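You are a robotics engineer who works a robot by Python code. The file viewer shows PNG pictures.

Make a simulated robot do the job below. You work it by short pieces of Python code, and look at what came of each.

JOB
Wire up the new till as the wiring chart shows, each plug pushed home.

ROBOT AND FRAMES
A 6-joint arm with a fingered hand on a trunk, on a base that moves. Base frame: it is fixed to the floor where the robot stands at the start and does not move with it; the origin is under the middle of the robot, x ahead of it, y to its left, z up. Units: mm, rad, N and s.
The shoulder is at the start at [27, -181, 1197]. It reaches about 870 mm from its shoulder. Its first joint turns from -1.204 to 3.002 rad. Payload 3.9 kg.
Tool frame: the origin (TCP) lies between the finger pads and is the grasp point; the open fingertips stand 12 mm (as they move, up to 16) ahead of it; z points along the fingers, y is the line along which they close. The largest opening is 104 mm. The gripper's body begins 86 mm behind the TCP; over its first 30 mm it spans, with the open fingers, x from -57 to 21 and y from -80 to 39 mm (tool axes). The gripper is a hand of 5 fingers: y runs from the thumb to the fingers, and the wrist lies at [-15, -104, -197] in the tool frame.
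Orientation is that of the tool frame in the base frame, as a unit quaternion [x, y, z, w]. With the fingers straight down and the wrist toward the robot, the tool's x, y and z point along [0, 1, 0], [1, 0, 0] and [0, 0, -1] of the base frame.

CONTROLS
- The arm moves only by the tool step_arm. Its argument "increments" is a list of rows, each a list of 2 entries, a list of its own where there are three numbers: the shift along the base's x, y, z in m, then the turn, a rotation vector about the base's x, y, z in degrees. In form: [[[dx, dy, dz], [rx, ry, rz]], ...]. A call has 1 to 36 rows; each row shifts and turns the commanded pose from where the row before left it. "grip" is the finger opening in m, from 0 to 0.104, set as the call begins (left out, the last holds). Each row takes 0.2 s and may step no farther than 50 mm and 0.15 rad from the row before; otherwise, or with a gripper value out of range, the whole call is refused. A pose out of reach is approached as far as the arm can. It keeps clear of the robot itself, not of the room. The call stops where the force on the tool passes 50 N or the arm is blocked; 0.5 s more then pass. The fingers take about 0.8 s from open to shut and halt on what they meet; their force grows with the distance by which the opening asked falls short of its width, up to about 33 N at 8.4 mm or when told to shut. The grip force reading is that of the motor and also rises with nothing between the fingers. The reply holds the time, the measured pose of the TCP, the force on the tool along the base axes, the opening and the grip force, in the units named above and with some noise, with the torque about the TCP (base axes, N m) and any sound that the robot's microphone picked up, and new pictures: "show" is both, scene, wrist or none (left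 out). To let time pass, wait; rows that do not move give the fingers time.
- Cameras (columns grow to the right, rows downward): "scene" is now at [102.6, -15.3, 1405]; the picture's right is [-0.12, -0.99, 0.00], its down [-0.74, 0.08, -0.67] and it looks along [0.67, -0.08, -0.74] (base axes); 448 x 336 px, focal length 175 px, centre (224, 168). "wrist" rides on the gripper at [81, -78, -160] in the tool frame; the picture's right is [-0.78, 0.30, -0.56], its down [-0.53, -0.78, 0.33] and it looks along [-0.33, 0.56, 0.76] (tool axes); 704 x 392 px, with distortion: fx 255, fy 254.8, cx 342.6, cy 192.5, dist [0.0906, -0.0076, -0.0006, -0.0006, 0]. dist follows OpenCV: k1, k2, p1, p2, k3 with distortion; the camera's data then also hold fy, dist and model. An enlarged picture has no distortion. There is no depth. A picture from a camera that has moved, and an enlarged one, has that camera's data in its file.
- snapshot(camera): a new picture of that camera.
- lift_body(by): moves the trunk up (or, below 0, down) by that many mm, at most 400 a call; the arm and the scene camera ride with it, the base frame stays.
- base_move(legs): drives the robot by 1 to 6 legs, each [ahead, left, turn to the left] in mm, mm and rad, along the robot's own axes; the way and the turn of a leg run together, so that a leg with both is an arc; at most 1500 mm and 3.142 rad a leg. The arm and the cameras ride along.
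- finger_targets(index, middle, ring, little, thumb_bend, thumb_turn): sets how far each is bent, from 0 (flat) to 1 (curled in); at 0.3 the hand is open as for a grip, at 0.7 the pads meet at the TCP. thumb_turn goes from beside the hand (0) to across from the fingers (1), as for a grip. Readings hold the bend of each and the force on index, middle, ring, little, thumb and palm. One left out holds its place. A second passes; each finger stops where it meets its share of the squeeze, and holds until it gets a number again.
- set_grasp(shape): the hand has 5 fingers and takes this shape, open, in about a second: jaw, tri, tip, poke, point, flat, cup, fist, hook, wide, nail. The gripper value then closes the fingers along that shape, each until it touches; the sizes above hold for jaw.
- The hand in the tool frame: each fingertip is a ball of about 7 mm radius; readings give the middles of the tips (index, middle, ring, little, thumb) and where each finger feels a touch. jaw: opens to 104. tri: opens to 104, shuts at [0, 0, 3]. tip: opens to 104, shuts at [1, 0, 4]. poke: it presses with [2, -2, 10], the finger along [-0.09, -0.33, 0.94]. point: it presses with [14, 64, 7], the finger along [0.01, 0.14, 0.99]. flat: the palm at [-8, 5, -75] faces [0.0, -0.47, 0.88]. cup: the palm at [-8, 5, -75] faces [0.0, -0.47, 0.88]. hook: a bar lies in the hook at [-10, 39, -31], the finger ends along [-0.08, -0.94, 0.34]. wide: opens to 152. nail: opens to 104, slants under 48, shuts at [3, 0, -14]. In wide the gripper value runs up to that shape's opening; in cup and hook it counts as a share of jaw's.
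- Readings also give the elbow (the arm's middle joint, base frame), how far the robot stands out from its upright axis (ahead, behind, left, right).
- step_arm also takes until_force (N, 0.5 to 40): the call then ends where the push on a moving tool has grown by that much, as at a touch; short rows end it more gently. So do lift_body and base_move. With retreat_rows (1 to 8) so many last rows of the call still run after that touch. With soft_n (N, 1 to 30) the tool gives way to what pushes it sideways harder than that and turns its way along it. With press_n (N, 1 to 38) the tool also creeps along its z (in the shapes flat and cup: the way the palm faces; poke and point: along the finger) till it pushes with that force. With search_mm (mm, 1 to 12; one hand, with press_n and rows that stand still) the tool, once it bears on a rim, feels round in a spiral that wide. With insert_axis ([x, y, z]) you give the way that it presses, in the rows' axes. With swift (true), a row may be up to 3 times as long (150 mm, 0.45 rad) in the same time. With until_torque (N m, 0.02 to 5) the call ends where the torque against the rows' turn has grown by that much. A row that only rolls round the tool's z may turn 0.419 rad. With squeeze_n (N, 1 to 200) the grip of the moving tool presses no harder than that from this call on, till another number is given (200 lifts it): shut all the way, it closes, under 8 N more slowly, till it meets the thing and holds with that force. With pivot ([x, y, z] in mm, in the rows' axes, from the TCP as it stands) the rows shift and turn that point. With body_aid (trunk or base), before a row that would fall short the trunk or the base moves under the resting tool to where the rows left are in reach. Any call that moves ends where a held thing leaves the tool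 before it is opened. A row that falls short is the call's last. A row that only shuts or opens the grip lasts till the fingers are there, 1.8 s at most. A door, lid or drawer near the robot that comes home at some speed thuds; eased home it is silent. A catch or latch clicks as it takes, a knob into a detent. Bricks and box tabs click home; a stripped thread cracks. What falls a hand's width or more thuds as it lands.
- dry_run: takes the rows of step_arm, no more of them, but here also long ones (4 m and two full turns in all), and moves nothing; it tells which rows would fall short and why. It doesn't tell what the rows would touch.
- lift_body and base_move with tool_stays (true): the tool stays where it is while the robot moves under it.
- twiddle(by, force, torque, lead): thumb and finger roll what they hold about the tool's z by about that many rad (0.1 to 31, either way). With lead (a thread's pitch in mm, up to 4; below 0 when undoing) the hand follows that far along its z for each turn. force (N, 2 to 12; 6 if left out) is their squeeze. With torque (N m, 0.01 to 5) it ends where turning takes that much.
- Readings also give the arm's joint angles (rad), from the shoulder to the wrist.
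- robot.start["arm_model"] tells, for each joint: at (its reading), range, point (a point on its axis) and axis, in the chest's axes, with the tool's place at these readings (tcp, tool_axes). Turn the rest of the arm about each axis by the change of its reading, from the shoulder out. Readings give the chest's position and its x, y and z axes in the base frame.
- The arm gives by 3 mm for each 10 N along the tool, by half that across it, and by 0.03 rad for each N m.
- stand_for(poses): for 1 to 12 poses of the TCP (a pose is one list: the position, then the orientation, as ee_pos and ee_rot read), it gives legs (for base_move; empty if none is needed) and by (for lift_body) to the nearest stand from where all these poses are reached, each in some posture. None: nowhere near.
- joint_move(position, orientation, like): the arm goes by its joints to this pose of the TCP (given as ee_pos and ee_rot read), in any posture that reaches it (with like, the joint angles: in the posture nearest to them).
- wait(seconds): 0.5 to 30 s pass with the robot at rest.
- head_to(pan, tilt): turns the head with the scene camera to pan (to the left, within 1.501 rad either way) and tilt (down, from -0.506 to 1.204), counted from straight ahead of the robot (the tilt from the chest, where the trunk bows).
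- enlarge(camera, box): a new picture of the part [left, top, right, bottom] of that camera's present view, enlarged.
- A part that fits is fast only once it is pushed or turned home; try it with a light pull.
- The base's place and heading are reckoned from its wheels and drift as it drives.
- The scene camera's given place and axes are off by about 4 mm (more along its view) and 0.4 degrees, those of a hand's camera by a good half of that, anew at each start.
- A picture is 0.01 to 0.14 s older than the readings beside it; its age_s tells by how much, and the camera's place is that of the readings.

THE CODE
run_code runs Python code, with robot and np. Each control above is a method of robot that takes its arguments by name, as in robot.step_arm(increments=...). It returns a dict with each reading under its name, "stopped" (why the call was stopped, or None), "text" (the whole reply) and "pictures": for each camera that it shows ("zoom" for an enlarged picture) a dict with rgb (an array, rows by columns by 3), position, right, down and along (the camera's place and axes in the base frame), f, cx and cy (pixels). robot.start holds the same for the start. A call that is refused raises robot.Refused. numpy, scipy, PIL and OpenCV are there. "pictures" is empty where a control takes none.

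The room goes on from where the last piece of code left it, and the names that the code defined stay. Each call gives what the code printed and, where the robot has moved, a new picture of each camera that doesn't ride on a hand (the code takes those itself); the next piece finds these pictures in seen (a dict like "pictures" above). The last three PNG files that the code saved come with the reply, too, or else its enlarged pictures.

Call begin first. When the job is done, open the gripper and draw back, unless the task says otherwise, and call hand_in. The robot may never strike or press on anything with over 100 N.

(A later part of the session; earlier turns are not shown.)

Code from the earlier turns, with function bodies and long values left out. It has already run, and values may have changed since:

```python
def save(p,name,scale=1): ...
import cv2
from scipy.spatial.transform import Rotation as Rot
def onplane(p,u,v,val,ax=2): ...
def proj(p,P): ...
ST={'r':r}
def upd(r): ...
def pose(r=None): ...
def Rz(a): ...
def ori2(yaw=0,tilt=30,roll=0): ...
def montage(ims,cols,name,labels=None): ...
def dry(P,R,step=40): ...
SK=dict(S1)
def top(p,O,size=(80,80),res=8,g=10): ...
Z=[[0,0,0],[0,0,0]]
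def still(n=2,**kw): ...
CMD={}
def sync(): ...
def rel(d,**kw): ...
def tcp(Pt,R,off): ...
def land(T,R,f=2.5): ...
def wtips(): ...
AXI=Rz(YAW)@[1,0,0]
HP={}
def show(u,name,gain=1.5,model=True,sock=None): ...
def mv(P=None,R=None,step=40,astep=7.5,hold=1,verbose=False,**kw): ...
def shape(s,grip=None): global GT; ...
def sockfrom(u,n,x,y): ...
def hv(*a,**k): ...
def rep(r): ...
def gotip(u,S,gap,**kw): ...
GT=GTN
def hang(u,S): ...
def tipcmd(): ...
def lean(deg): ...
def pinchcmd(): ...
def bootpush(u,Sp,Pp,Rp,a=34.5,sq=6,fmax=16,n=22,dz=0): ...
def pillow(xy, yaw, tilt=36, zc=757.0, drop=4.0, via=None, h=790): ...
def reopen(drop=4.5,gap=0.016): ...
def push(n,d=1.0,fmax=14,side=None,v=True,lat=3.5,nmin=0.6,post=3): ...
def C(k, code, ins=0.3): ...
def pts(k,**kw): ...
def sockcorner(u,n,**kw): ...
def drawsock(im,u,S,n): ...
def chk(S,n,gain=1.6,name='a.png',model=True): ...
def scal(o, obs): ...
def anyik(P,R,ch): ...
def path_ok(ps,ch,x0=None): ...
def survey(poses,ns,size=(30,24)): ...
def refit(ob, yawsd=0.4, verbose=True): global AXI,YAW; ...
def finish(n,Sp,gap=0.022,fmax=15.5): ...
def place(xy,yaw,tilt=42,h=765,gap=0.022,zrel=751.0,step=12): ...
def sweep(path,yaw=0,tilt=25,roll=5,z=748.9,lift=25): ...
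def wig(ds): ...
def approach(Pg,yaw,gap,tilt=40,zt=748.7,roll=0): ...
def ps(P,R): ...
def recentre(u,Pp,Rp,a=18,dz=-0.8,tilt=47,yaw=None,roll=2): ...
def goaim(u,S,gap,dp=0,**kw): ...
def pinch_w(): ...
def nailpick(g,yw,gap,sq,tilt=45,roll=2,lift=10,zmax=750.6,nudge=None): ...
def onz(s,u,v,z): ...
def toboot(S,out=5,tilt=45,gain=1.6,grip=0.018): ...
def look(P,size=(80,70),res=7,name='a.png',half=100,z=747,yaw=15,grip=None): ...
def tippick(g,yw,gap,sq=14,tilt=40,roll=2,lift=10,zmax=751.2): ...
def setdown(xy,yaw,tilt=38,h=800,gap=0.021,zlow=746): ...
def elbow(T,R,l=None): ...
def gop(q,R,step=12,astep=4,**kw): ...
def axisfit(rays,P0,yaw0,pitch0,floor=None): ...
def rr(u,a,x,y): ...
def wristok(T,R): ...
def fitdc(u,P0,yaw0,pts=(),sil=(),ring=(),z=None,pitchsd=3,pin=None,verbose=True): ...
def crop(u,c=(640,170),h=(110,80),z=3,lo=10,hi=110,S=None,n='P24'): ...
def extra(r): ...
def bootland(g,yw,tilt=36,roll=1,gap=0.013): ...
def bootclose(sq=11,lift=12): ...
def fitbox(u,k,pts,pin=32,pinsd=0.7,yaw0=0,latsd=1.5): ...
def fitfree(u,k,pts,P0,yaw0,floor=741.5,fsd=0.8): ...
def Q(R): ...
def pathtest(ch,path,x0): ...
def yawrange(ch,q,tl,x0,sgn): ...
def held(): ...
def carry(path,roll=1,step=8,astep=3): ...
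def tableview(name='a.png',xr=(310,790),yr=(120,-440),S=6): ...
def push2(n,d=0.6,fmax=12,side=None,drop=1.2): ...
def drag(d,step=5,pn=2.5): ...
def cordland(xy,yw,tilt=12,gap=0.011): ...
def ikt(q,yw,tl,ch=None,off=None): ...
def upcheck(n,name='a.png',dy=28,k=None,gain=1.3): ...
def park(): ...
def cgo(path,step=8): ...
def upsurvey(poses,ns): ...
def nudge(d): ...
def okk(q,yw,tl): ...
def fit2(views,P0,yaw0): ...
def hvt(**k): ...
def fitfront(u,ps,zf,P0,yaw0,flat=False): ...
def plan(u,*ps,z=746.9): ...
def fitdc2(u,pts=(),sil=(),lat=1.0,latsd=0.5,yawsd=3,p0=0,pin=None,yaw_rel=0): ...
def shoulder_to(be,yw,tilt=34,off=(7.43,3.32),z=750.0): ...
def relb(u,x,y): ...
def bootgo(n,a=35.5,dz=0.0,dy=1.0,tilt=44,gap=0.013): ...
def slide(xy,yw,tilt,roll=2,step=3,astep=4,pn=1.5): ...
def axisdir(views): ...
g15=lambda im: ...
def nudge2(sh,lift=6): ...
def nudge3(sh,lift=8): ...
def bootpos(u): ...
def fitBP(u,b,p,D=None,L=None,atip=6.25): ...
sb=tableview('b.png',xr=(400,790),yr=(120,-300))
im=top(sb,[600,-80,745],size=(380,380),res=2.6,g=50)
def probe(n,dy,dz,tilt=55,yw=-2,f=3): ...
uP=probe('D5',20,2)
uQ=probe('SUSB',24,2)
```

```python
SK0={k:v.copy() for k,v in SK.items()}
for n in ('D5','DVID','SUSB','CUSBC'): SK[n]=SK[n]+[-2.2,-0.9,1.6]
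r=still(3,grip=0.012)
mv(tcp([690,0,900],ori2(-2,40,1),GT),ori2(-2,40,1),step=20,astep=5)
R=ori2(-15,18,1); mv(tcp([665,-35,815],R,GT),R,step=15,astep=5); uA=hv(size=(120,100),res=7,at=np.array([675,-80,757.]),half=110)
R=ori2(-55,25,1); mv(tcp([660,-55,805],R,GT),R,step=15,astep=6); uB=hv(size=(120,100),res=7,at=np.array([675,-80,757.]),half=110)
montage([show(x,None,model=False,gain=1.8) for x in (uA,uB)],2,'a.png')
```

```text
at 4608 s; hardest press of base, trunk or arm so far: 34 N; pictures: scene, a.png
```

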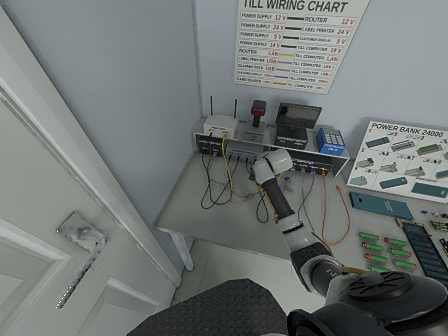

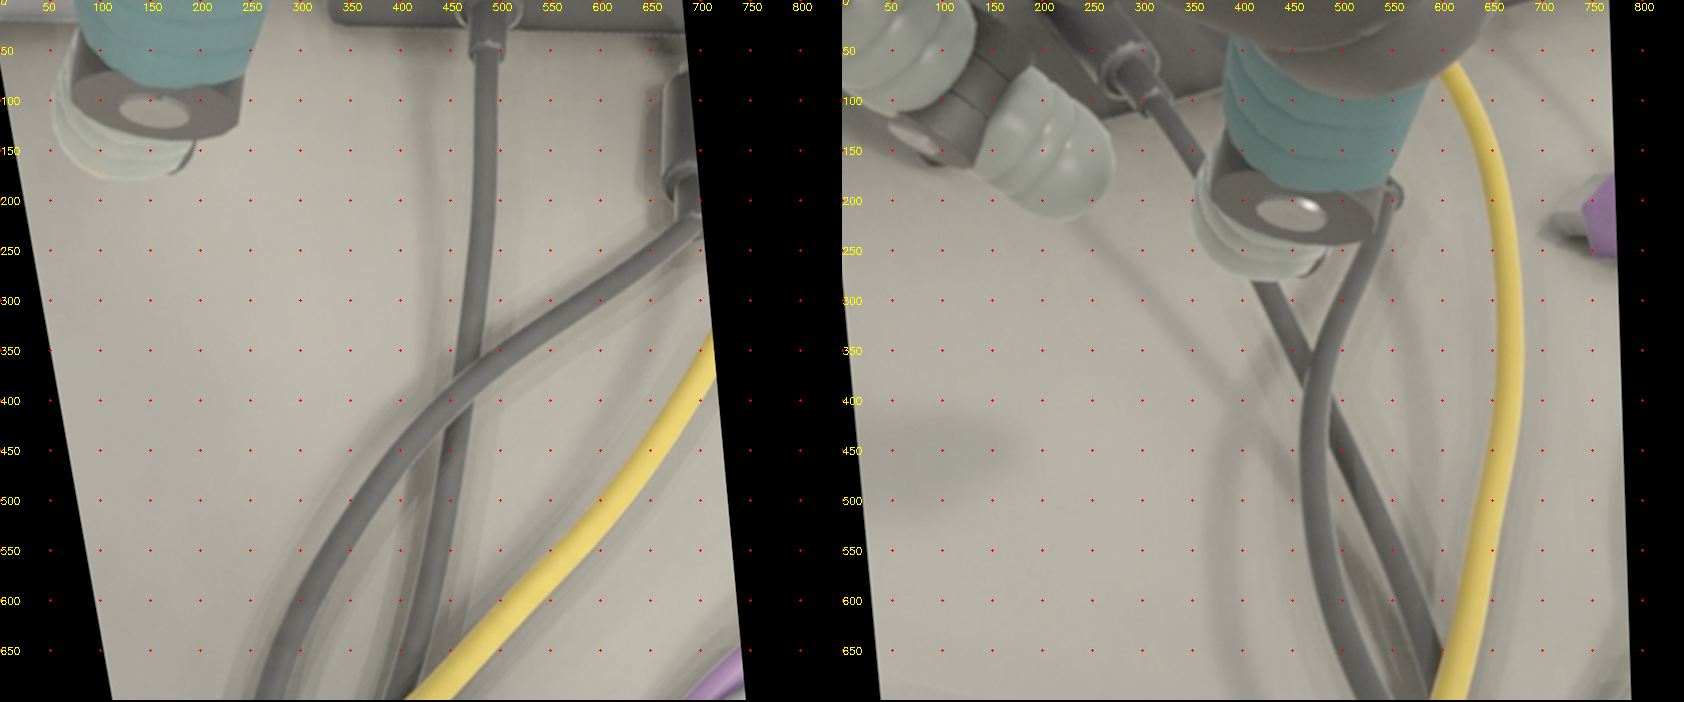

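```python
def tricurve(uA,pa,uB,pb,zr=(741,790)):
    pb=np.array(pb,float); t=np.linspace(0,len(pb)-1,300); B=np.c_[np.interp(t,range(len(pb)),pb[:,0]),np.interp(t,range(len(pb)),pb[:,1])]; out=[]
    for x,y in pa:
        best=None
        for z in np.arange(*zr,0.5):
            X=onplane(uA,x,y,z); d=np.min(np.linalg.norm(B-proj(uB,X)[0],axis=1))
            if best is None or d<best[0]: best=(d,X)
        out.append(best[1]); print((x,y),best[1].round(1),round(best[0],1))
    return np.array(out)
H=tricurve(uA,[(690,225),(600,288),(500,350),(420,420),(350,512),(298,610)],uB,[(548,195),(530,245),(495,310),(477,380),(470,460),(478,550),(500,630),(533,700)])
T19s=tricurve(uA,[(484,200),(474,320),(440,510),(420,620)],uB,[(302,90),(350,160),(420,285),(470,375),(510,460),(560,565),(595,660)])
```

```text
(690, 225) [ 706.6 -123.   749. ] 1.6
(600, 288) [ 688.7 -107.   754.5] 0.8
(500, 350) [673.7 -91.4 758.5] 0.3
(420, 420) [659.9 -80.  760.5] 0.4
(350, 512) [645.7 -70.8 759.5] 1.0
(298, 610) [632.  -64.5 758. ] 0.7
(484, 200) [703.5 -90.  758. ] 1.5
(474, 320) [683.4 -88.1 753.5] 0.6
(440, 510) [652.6 -82.7 749.5] 0.7
(420, 620) [637.  -79.9 746.5] 0.7
at 4608 s; hardest press of base, trunk or arm so far: 34 N; pictures: none, as the robot has not moved
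```

```python
R=ori2(-36,15,0); T=tcp([657,-77,761],R,GT)
r=mv(T+[0,0,25],R,step=8,astep=4,grip=0.010); r=mv(T+[0,0,14],R,step=5); r=mv(T+[0,0,14],R); r=mv(T,R,step=3,until_force=2); rep(r); u0=hv(size=(70,50),res=9)
r=still(7,grip=0.0,squeeze_n=5); rep(r); u1=hv(size=(70,50),res=9)
r=rel([0,0,15],step=4); u2=hv(size=(70,50),res=9)
montage([show(x,None,model=False,gain=1.5) for x in (u0,u1,u2)],3,'a.png')
```

```text
pos [657.4, -76.8, 763.2] F [0.9, -0.3, 0.7] gap 12.7 ff [0.0, 0.1, 0.0, 0.0, 0.1] mid [657.41 -77.25 759.29]  
pos [657.4, -77.0, 763.5] F [0.02, -0.04, 0.0] gap 0.0 ff [0.0, 0.1, 0.0, 0.0, 0.1] mid [657.56 -77.25 758.6 ]
at 4619 s; hardest press of base, trunk or arm so far: 34 N; pictures: scene, a.png
```

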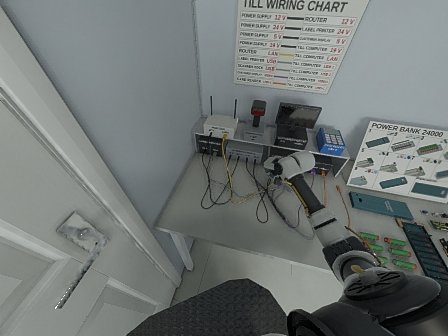

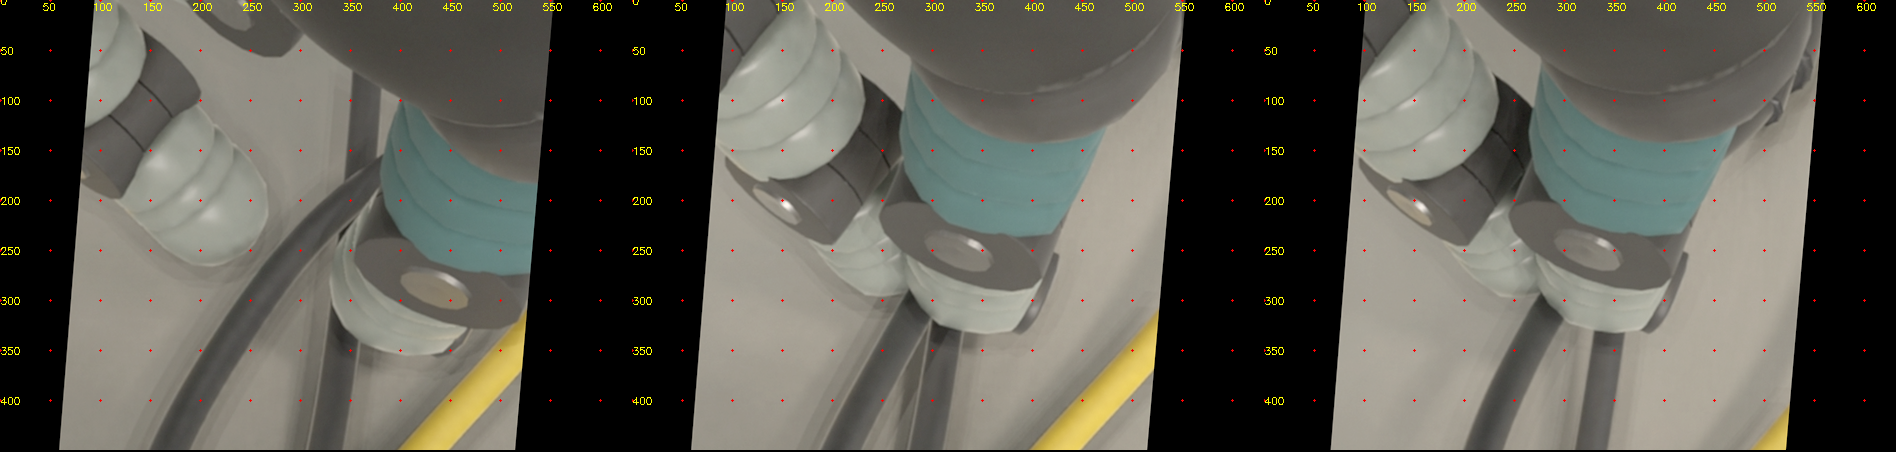

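```python
r=rel([6,8,0],step=4); u2=hv(size=(90,70),res=9); im=show(u2,None,model=False,gain=1.6)
for X in H[2:]:
    for dz,col in ((0,(255,0,255)),(-4,(0,255,255))):
        c=proj(u2,X+[0,0,dz])[0]; cv2.circle(im,(int(c[0]),int(c[1])),3,col,-1)
save(dict(rgb=im),'a.png')
```

```text
at 4620 s; hardest press of base, trunk or arm so far: 34 N; pictures: scene, a.png
```

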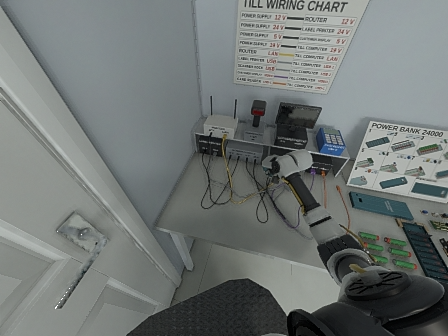

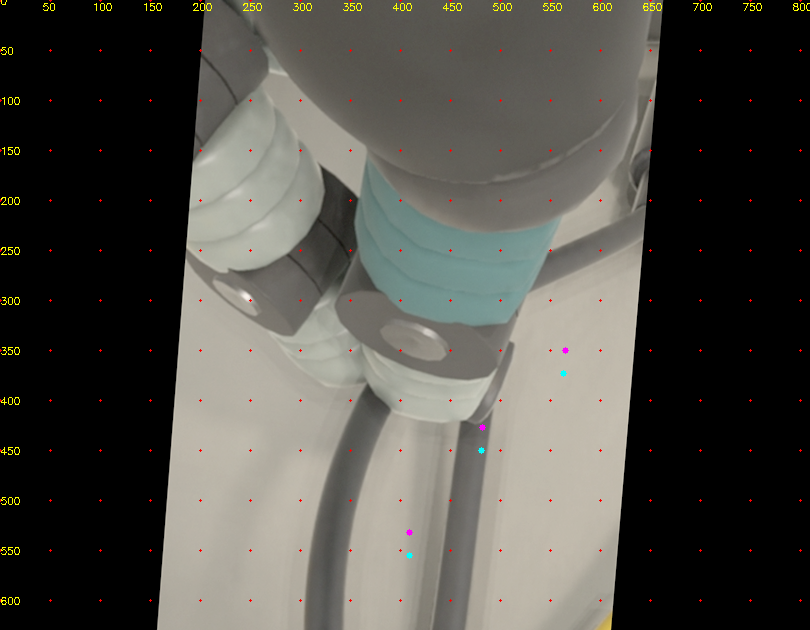

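```python
R=CMD['R']; ims=[]
for q in ([662,-82,800],[665,-90,830],[665,-90,862]):
    r=mv(tcp(q,R,GT),R,step=7); ims.append(show(hv(size=(150,130),res=4,half=120,at=np.array([705,-110,780.])),None,model=False))
montage(ims,3,'a.png')
```

```text
at 4626 s; hardest press of base, trunk or arm so far: 34 N; pictures: scene, a.png
```

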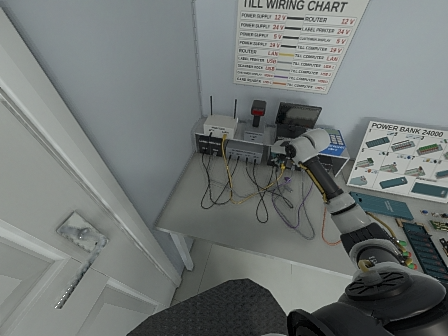

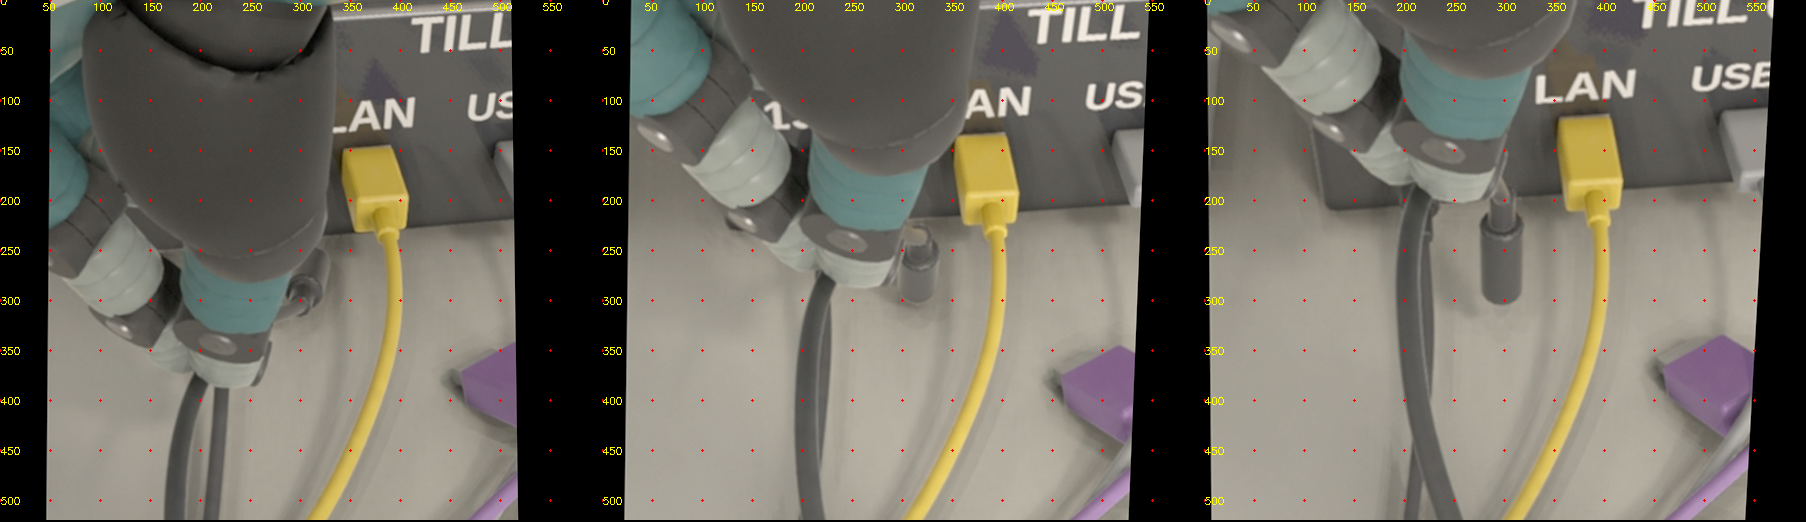

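```python
r=mv(tcp([665,-88,885],CMD['R'],GT),step=8)
R=ori2(-3,15,0); r=mv(tcp([672,-46,885],R,GT),R,step=6,astep=3); r=mv(tcp([684,-46,868],R,GT),R,step=5); upd(robot.wait(seconds=1.0)); ims=[]
for q,lk in (([684,-46,852],1),([668,-46,830],0),([658,-46,810],1),([652,-46,790],0),([640,-47,780],1)):
    r=mv(tcp(q,R,GT),R,step=5)
    if lk:
        u1=hv(size=(130,110),res=4.5,half=120,at=np.array([715,-42,760.])); im=show(u1,None,model=False)
        for x in (700,720,740):
            c=proj(u1,[x,-42,741.5])[0]; cv2.drawMarker(im,(int(c[0]),int(c[1])),(255,0,255),cv2.MARKER_CROSS,10)
        ims.append(im)
montage(ims,3,'a.png')
```

```text
at 4641 s; hardest press of base, trunk or arm so far: 34 N; pictures: scene, a.png
```

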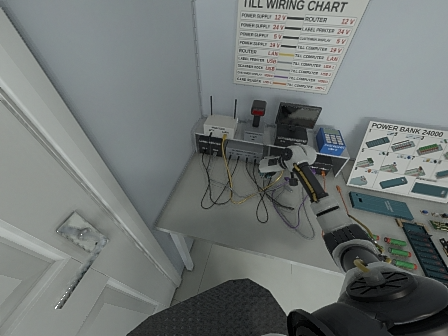

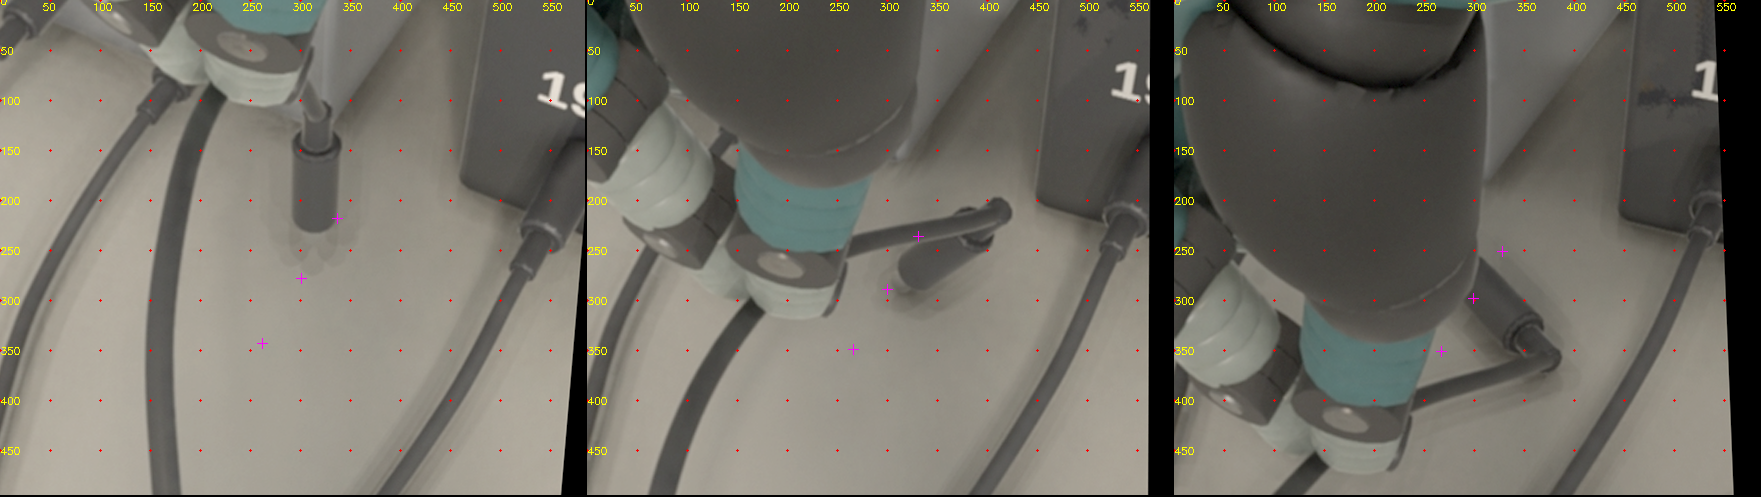

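```python
R=CMD['R']; r=mv(tcp([622,-42,776],R,GT),R,step=4); r=mv(tcp([612,-42,774],R,GT),R,step=4)
r=still(5,grip=0.014); r=rel([0,0,30],step=6)
R=ori2(5,20,1); mv(tcp([690,-25,795],R,GT),R,step=12,grip=0.018)
uA=hv(size=(100,80),res=9,at=np.array([705,-48,748.]),half=100); show(uA,'a.png',model=False,gain=1.9)
```

```text
at 4650 s; hardest press of base, trunk or arm so far: 34 N; pictures: scene, a.png
```

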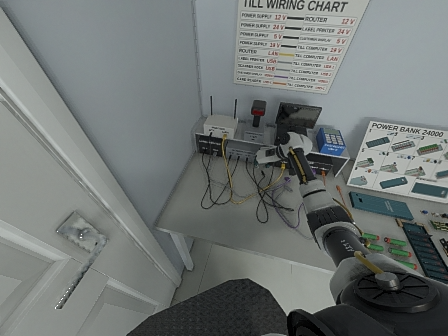

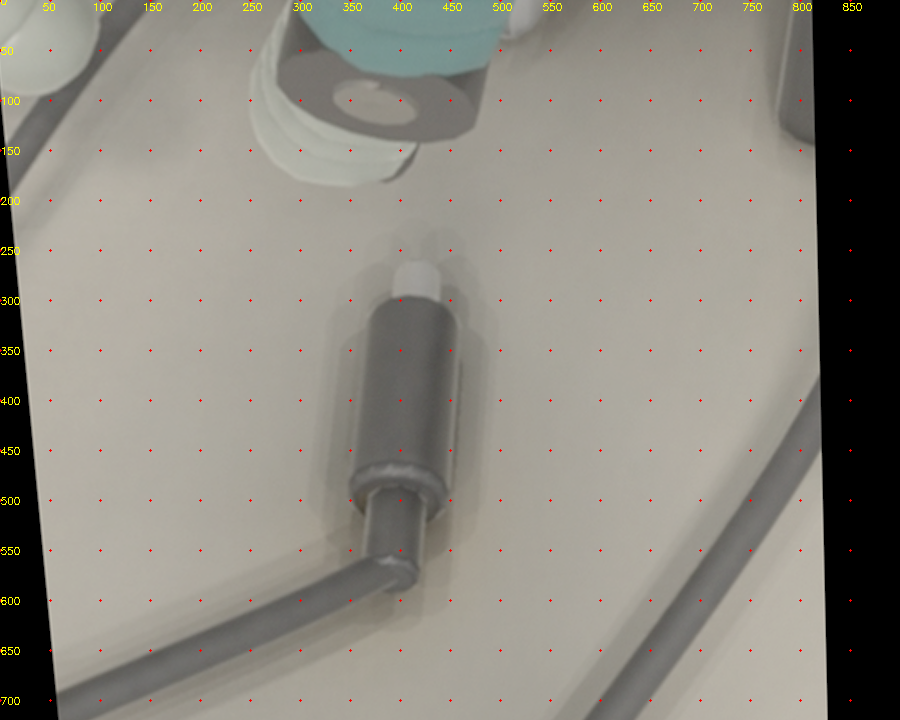

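```python
X=plan(uA,(392,573),(398,495),(413,328)); yw=np.degrees(np.arctan2(*(X[2]-X[0])[1::-1])); yh=min(yw,24); g=X[1]+(X[2]-X[1])/np.linalg.norm(X[2]-X[1])*7+Rz(yw)@[0,1.0,0]; print(g)
R=ori2(yh,25,1); T=tcp([g[0],g[1],749.5],R,GT); print(dry(T,R),elbow(T,R))
r=mv(T+[0,0,30],R,step=5,astep=3); r=mv(T+[0,0,22],R,step=3,until_force=2); rep(r)
r=mv(T+[0,0,-4],R,step=2.5,until_force=2); rep(r); u0=hv(size=(60,44),res=10); ims=[u0]
if pinch_w()[2]<752.5:
    r=still(3,press_n=2.5,insert_axis=[0,0,-1]); rep(r)
    r=still(7,grip=0.0,squeeze_n=8,press_n=2,insert_axis=[0,0,-1]); rep(r); ims.append(hv(size=(60,44),res=10)); sync()
    if held():
        slide([706,-45],-6,25,1); ims.append(hv(size=(60,44),res=10))
montage([show(x,None,model=False,gain=1.8) for x in ims],3,'a.png')
```

```text
[[676.9, -55.6, 746.9], [686.2, -51.4, 746.9], [708.3, -41.7, 746.9]] yaw 24.0 len 34.3
[692.21 -47.7  746.9 ]
every row is in reach (0.82, 1001)
pos [692.4, -48.1, 773.5] F [-0.6, 0.5, 0.5] gap 17.3 ff [0.1, 0.0, 0.1, 0.0, 0.1] mid [693.73 -48.6  770.04]  
pos [692.7, -48.4, 753.4] F [0.1, 0.0, 0.6] gap 17.7 ff [0.1, 0.1, 0.0, 0.1, 1.0] mid [694.02 -48.89 749.93] touch: [-, -, -, -, [3.3, -20.3, 11.9]] ["stopped in row 11: the force on the tool changed by as much as was asked; the commanded pose now lies on the row's line, as far along as the tool got"]
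pos [692.5, -48.6, 753.8] F [0.02, -0.22, 2.16] gap 15.6 ff [0.0, 0.0, 0.0, 0.1, 3.3] mid [694.08 -48.77 750.02] touch: [-, -, -, -, [2.8, -19.8, 12.5]] 
pos [692.9, -48.2, 753.3] F [0.37, 0.24, 1.95] gap 6.0 ff [8.3, 0.0, 0.0, 0.1, 6.9] mid [694.05 -48.05 749.73] touch: [[2.0, 5.9, 4.8], -, -, -, [0.5, -6.0, 4.7]] 
pos [703.5, -45.3, 751.7] F [-0.2, 0.0, 1.9] gap 5.7 ff [3.5, 0.0, 0.0, 0.0, 4.0] mid [703.99 -44.74 748.05] touch: [[1.8, 5.4, 4.6], -, -, -, [1.7, -5.1, 6.3]] 
None
at 4662 s; hardest press of base, trunk or arm so far: 34 N; pictures: scene, a.png
```

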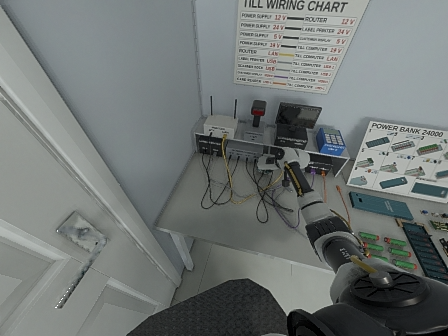

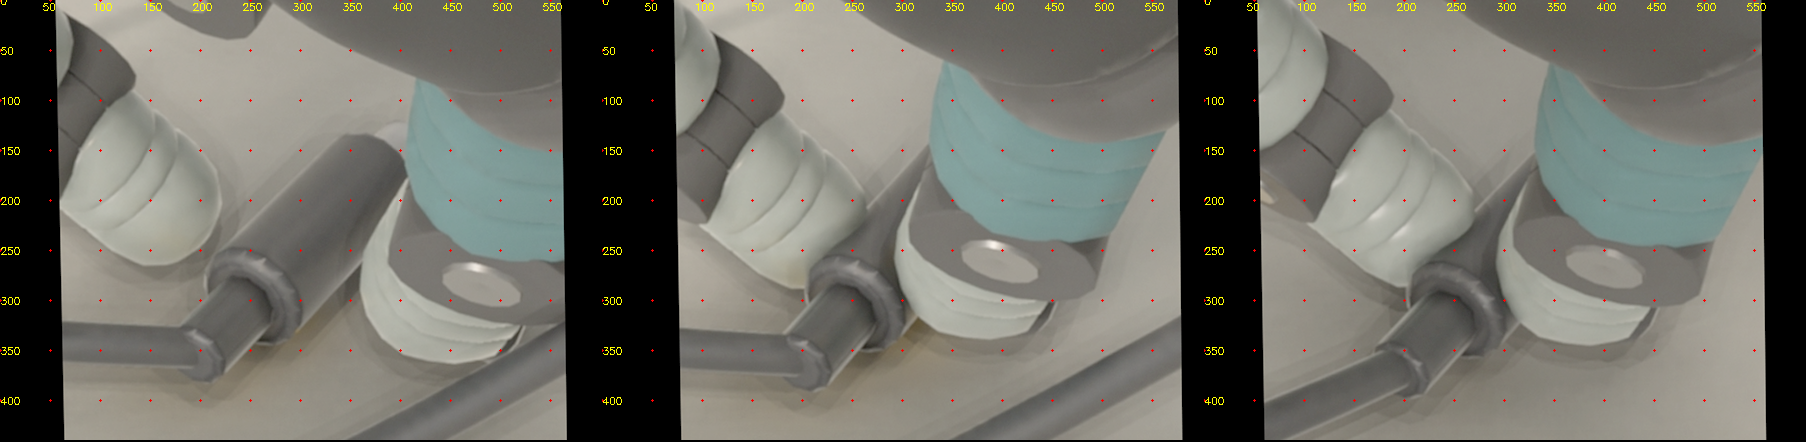

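```python
r=still(6,grip=0.014); sync(); r=rel([0,0,26],step=3); r=rel([-5,0,30],step=10); shape('nail',0.016)
R=ori2(-6,27,1.5); T=tcp([699,-43,749.5],R,GT); r=mv(T+[0,0,40],R,step=8); r=mv(T+[0,0,18],R,step=3,until_force=2); rep(r)
uB=hv(size=(70,56),res=12,at=np.array([704,-45,747.])); show(uB,'a.png',model=False,gain=1.9)
```

```text
pos [708.7, -42.4, 754.8] F [0.7, 0.1, 0.3] gap 15.8 ff [0.0, 0.1, 0.0, 0.0, 0.0] mid [700.11 -42.1  766.29]
at 4675 s; hardest press of base, trunk or arm so far: 34 N; pictures: scene, a.png
```

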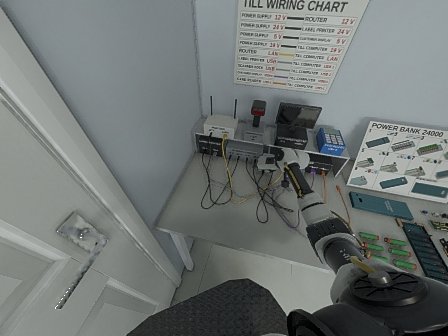

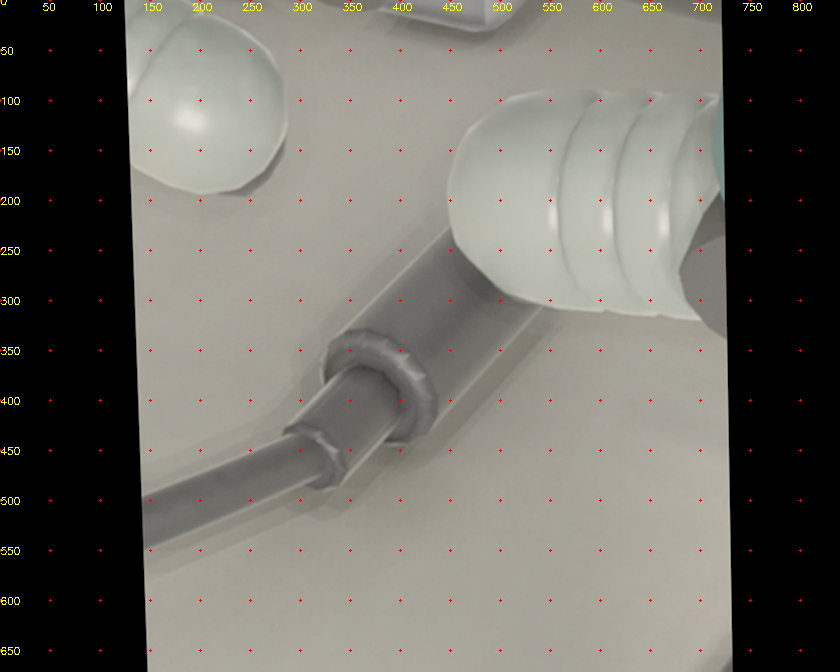

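```python
X=plan(uB,(314,457),(380,386),(500,270)); yw=np.degrees(np.arctan2(*(X[2]-X[0])[1::-1])); g=X[0]+Rz(yw)@[13.5,1.8,0]; e=(g-pinch_w())[:2]; print(g,e)
T=CMD['P']+np.r_[e,0]; mv(T,step=2,until_force=2); T[2]-=pinch_w()[2]-749.5; land(T,CMD['R'])
r=still(6,press_n=3,insert_axis=[0,0,-1]); rep(r); u0=hvt(); show(u0,'a.png',model=False,gain=1.8)
```

```text
[[685.9, -43.8, 746.9], [696.4, -44.8, 746.9], [715.9, -47.5, 746.9]] yaw -7.0 len 30.3
[699.48 -43.67 746.9 ] [-0.63 -1.28]
landed [ 0.62  1.   -0.45] tips [700.72 -27.43 748.39] [698.49 -57.4  749.71]
pos [708.3, -42.5, 736.6] F [0.1, -0.35, 2.69] gap 16.8 ff [1.1, 0.0, 0.1, 0.1, 1.9] mid [698.91 -42.34 748.2 ] touch: [[6.4, 10.6, -7.5], -, -, -, [7.6, -11.0, -8.2]]
at 4680 s; hardest press of base, trunk or arm so far: 34 N; pictures: scene, a.png
```

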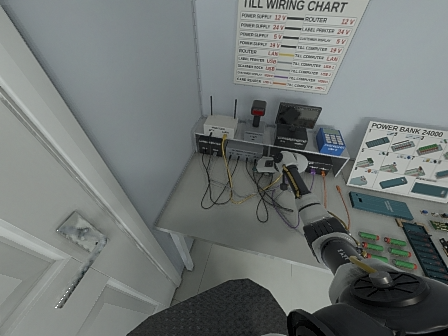

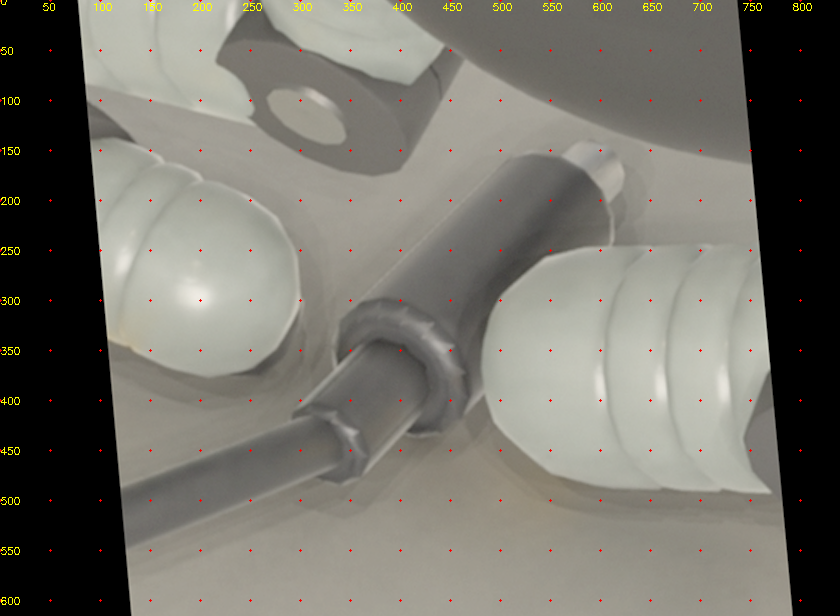

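```python
X=plan(u0,(328,443),(402,366),(591,174)); d,yh=relb(u0,328,443); L1=np.linalg.norm(X[2]-X[0]); P,R=u0['tool']; print('pinch z',(P+R@u0['mid'])[2])
r=still(7,grip=0.0,squeeze_n=8,press_n=3,insert_axis=[0,0,-1]); rep(r); u1=hvt()
sync(); r=rel([0,0,10],step=3); rep(r); u2=hvt()
montage([show(x,None,model=False,gain=1.8) for x in (u1,u2)],2,'a.png')
```

```text
[[685.5, -43.6, 746.9], [695.9, -44.7, 746.9], [726.4, -48.3, 746.9]] yaw -6.5 len 41.2
hand yaw -6.1 boot end rel pinch [-13.   -3.6  -1.9]
pinch z 748.8108530151235
pos [708.0, -42.5, 736.8] F [0.28, 0.86, 2.89] gap 6.5 ff [9.0, 0.1, 0.0, 0.0, 7.3] mid [697.97 -43.72 748.12] touch: [[2.8, 4.1, -9.3], -, -, -, [1.4, -6.8, -10.4]] 
pos [708.7, -41.7, 746.8] F [0.6, 0.7, 0.7] gap 5.6 ff [3.0, 0.1, 0.1, 0.0, 3.1] mid [699.77 -42.89 757.78] touch: [[2.9, 3.7, -11.1], -, -, -, [2.7, -6.9, -11.7]]
at 4685 s; hardest press of base, trunk or arm so far: 34 N; pictures: scene, a.png
```

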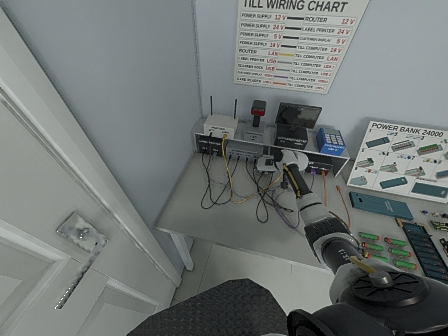

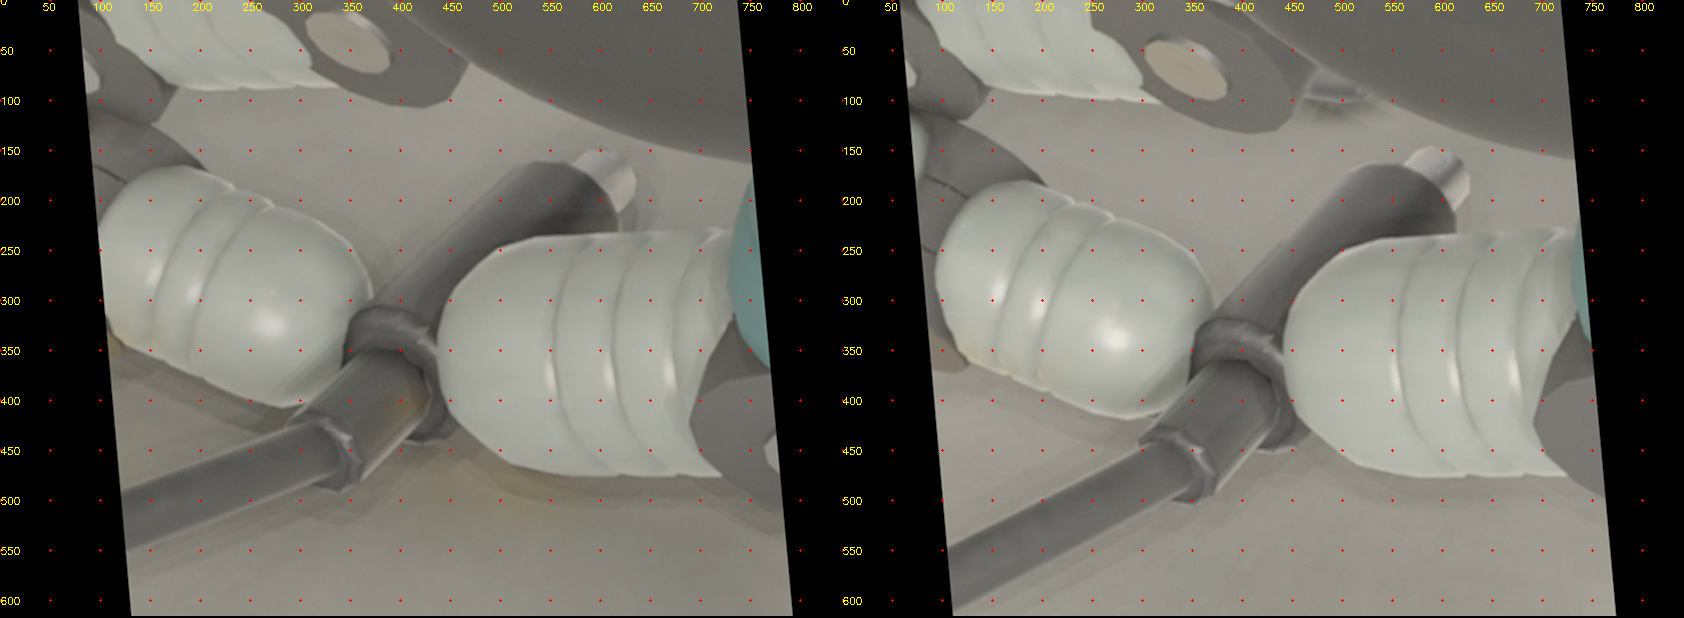

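```python
P1,R1=u1['tool']; G1=P1+R1@u1['mid']; X=plan(u1,(322,452),(602,182),z=G1[2]-1.9); L0=np.linalg.norm(X[1]-X[0]); D0=np.linalg.norm(X[0]-u1['position'])
print('pinch rel boot end',Rz(-np.degrees(np.arctan2(*(X[1]-X[0])[1::-1])))@(G1-X[0]))
Pp,Rp=fitBP(u1,(322,452),(602,182))
for dD in (0,0.6): Pp,Rp=fitBP(u2,(335,464),(595,178),D=D0+dD)
D0+=0.5; im0=show(u2,None,gain=1.7)
ok=carry([([695,-60,790],-6,28),([690,-85,850],-6,28),([705,-101,905],-6,28),([716,-101,903],-6,28)],roll=1.5,step=10,astep=4)
u5=hvt(); montage([im0,drawsock(show(u5,None,gain=1.7),u5,SK['D5'],'D5')],2,'a.png')
```

```text
[[684.9, -43.0, 746.5], [726.2, -48.8, 746.5]] yaw -8.1 len 41.6
pinch rel boot end [12.85  1.21  1.9 ]
front [720.  -47.9 746.5] yaw -8.1 pitch 0.0 pinch in plug [-22.5   1.2   1.9]
front [720.6 -47.4 756.5] yaw -6.0 pitch 1.4 pinch in plug [-21.4   1.8   2. ]
front [721.  -47.2 756.2] yaw -6.1 pitch 1.5 pinch in plug [-21.8   1.5   2.3]
[695, -60, 790] -6 gap 5.6 3.1 3.1 [-0.1, 0.3, -0.4] 
[690, -85, 850] -6 gap 5.6 3.0 3.1 [-0.1, 0.3, 0.3] 
[705, -101, 905] -6 gap 5.6 3.1 3.0 [-0.5, 1.1, -0.3] 
[716, -101, 903] -6 gap 5.6 2.9 3.0 [-0.2, 0.8, -0.5]
at 4692 s; hardest press of base, trunk or arm so far: 34 N; pictures: scene, a.png
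```

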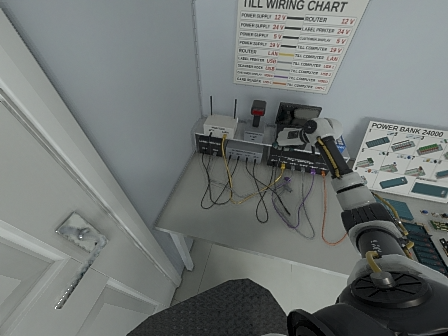

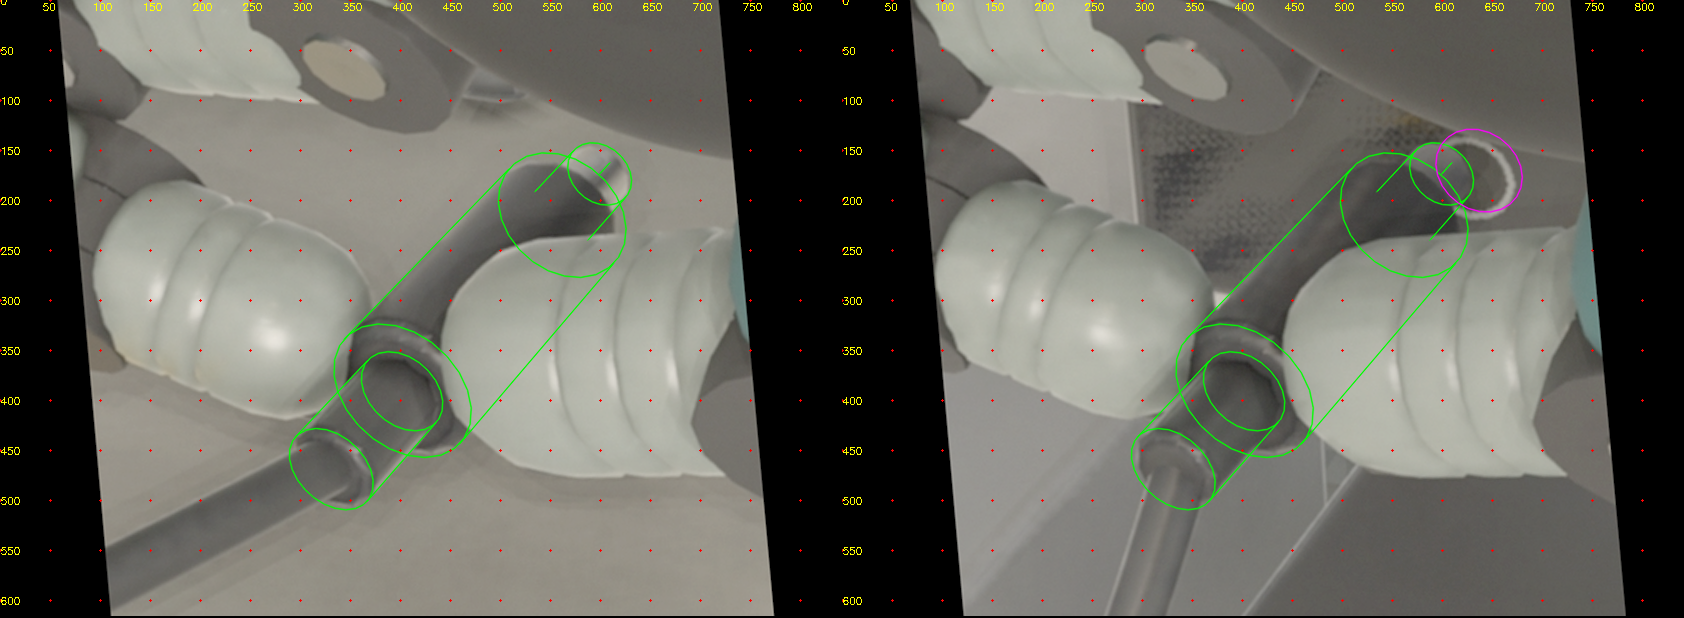

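```python
S=sockfrom(u5,'D5',630,177); print(S-SK['D5'])
r=goaim(u5,S,3.5,dp=1.5); rep(r)
def dcview(S,c=(615,170)):
    u=hvt(); P,R=u['tool']; print('tip-S',(P+R@(HP['P']+HP['R']@[9,0,0])-S).round(2),'ypr',(Rot.from_matrix(R@HP['R']).as_euler('ZYX',degrees=True)*[1,-1,1]).round(1))
    im=drawsock(show(u,None,gain=1.7),u,S,'D5'); cr=crop(u,c=c,h=(80,62),z=5,lo=20,hi=190,S=S,n='D5'); montage([im,cr],2,'a.png'); return u
u6=dcview(S)
```

```text
[ 0.    0.58 -0.71]
pos [736.1, -98.9, 881.8] F [-0.7, 0.3, 0.1] gap 5.6 ff [2.9, 0.0, 0.0, 0.0, 3.0] mid [ 727.25 -100.69  892.76] touch: [[2.8, 4.5, -10.8], -, -, -, [2.1, -7.6, -10.4]] 
tip-S [-2.84  0.23 -0.7 ] ypr [-2.4  1.6  0.3]
at 4693 s; hardest press of base, trunk or arm so far: 34 N; pictures: scene, a.png
```

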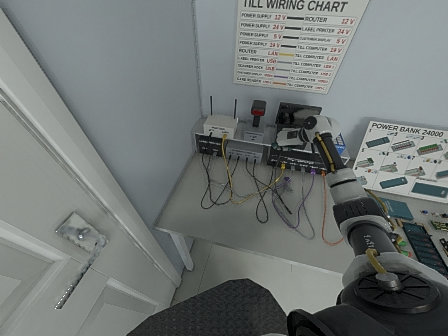

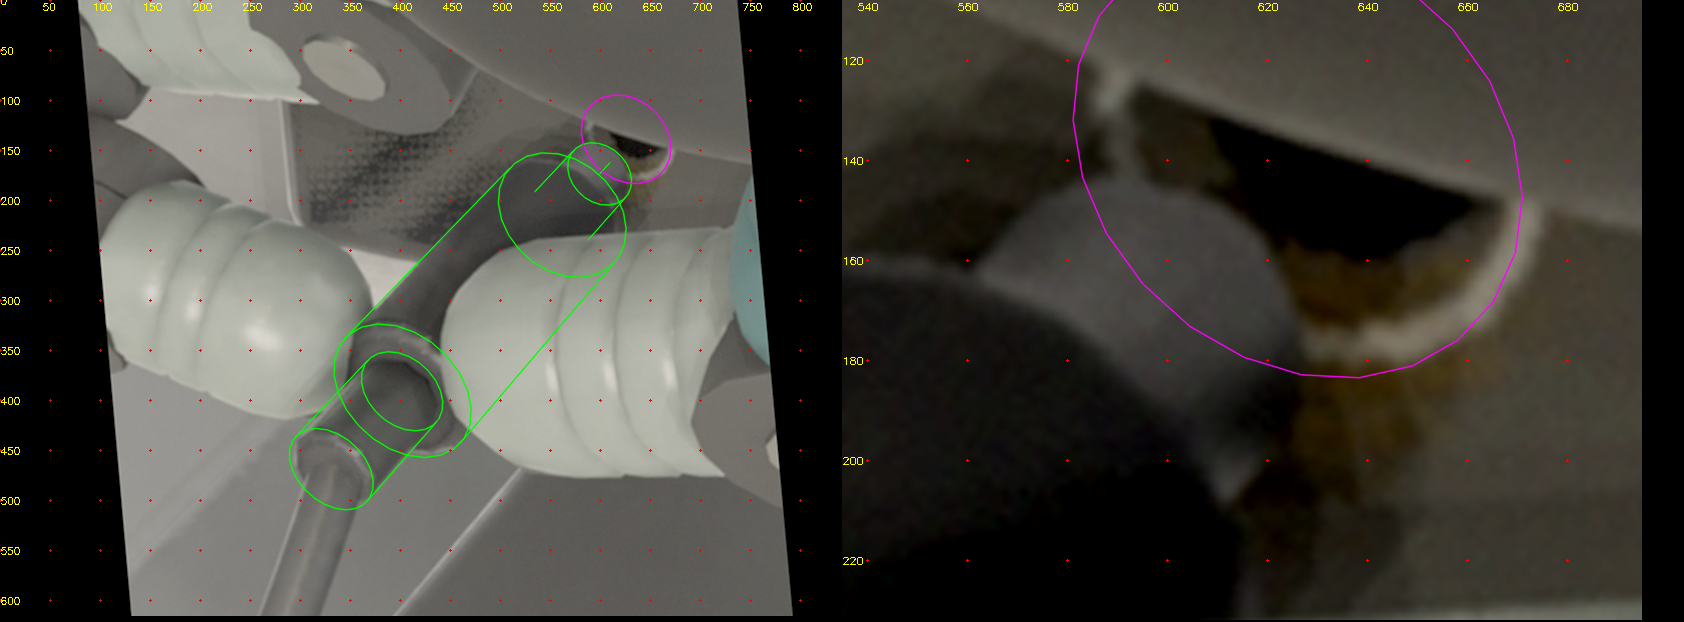

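```python
S=sockfrom(u6,'D5',629.5,136)
def fine(d):
    d=np.array(d,float); r=upd(robot.step_arm(increments=[[list(map(float,d/1000)),[0,0,0]],Z,Z,Z])); CMD['P']=CMD['P']+d; print('F',r['mean force'],r['finger forces'][:5],r['finger_gap'],extra(r) or ''); return r
fine([0.3,-0.5,1.05]); u7=dcview(S)
```

```text
F [0.19, -0.01, 0.0] [2.9, 0.0, 0.0, 0.0, 2.9] 5.6 
tip-S [-2.76  0.01  0.74] ypr [-2.4  1.6  0.3]
at 4694 s; hardest press of base, trunk or arm so far: 34 N; pictures: scene, a.png
```

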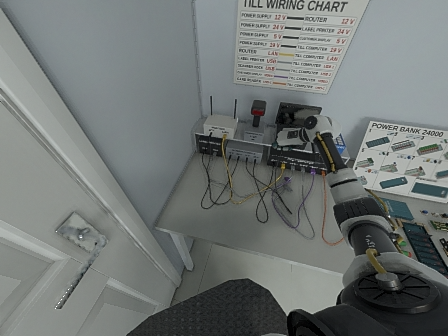

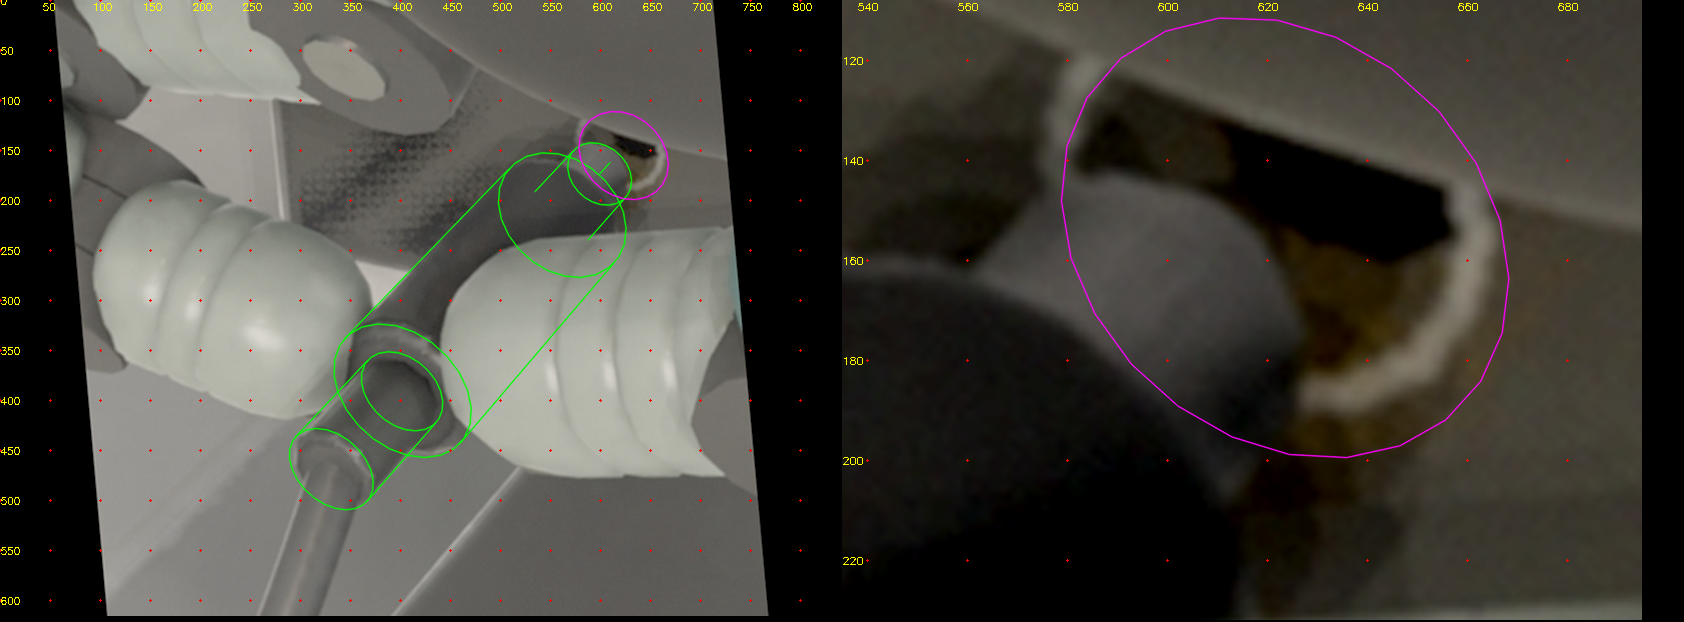

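```python
fine(AXI*1.0); fine(AXI*1.0); u7=dcview(S)
```

```text
F [0.32, -0.04, 0.12] [3.0, 0.1, 0.1, 0.0, 3.0] 5.6 
F [-0.44, 0.07, -0.07] [2.9, 0.0, 0.0, 0.0, 3.1] 5.6 
tip-S [-0.76 -0.39  0.27] ypr [-2.4  1.6  0.4]
at 4697 s; hardest press of base, trunk or arm so far: 34 N; pictures: scene, a.png
```

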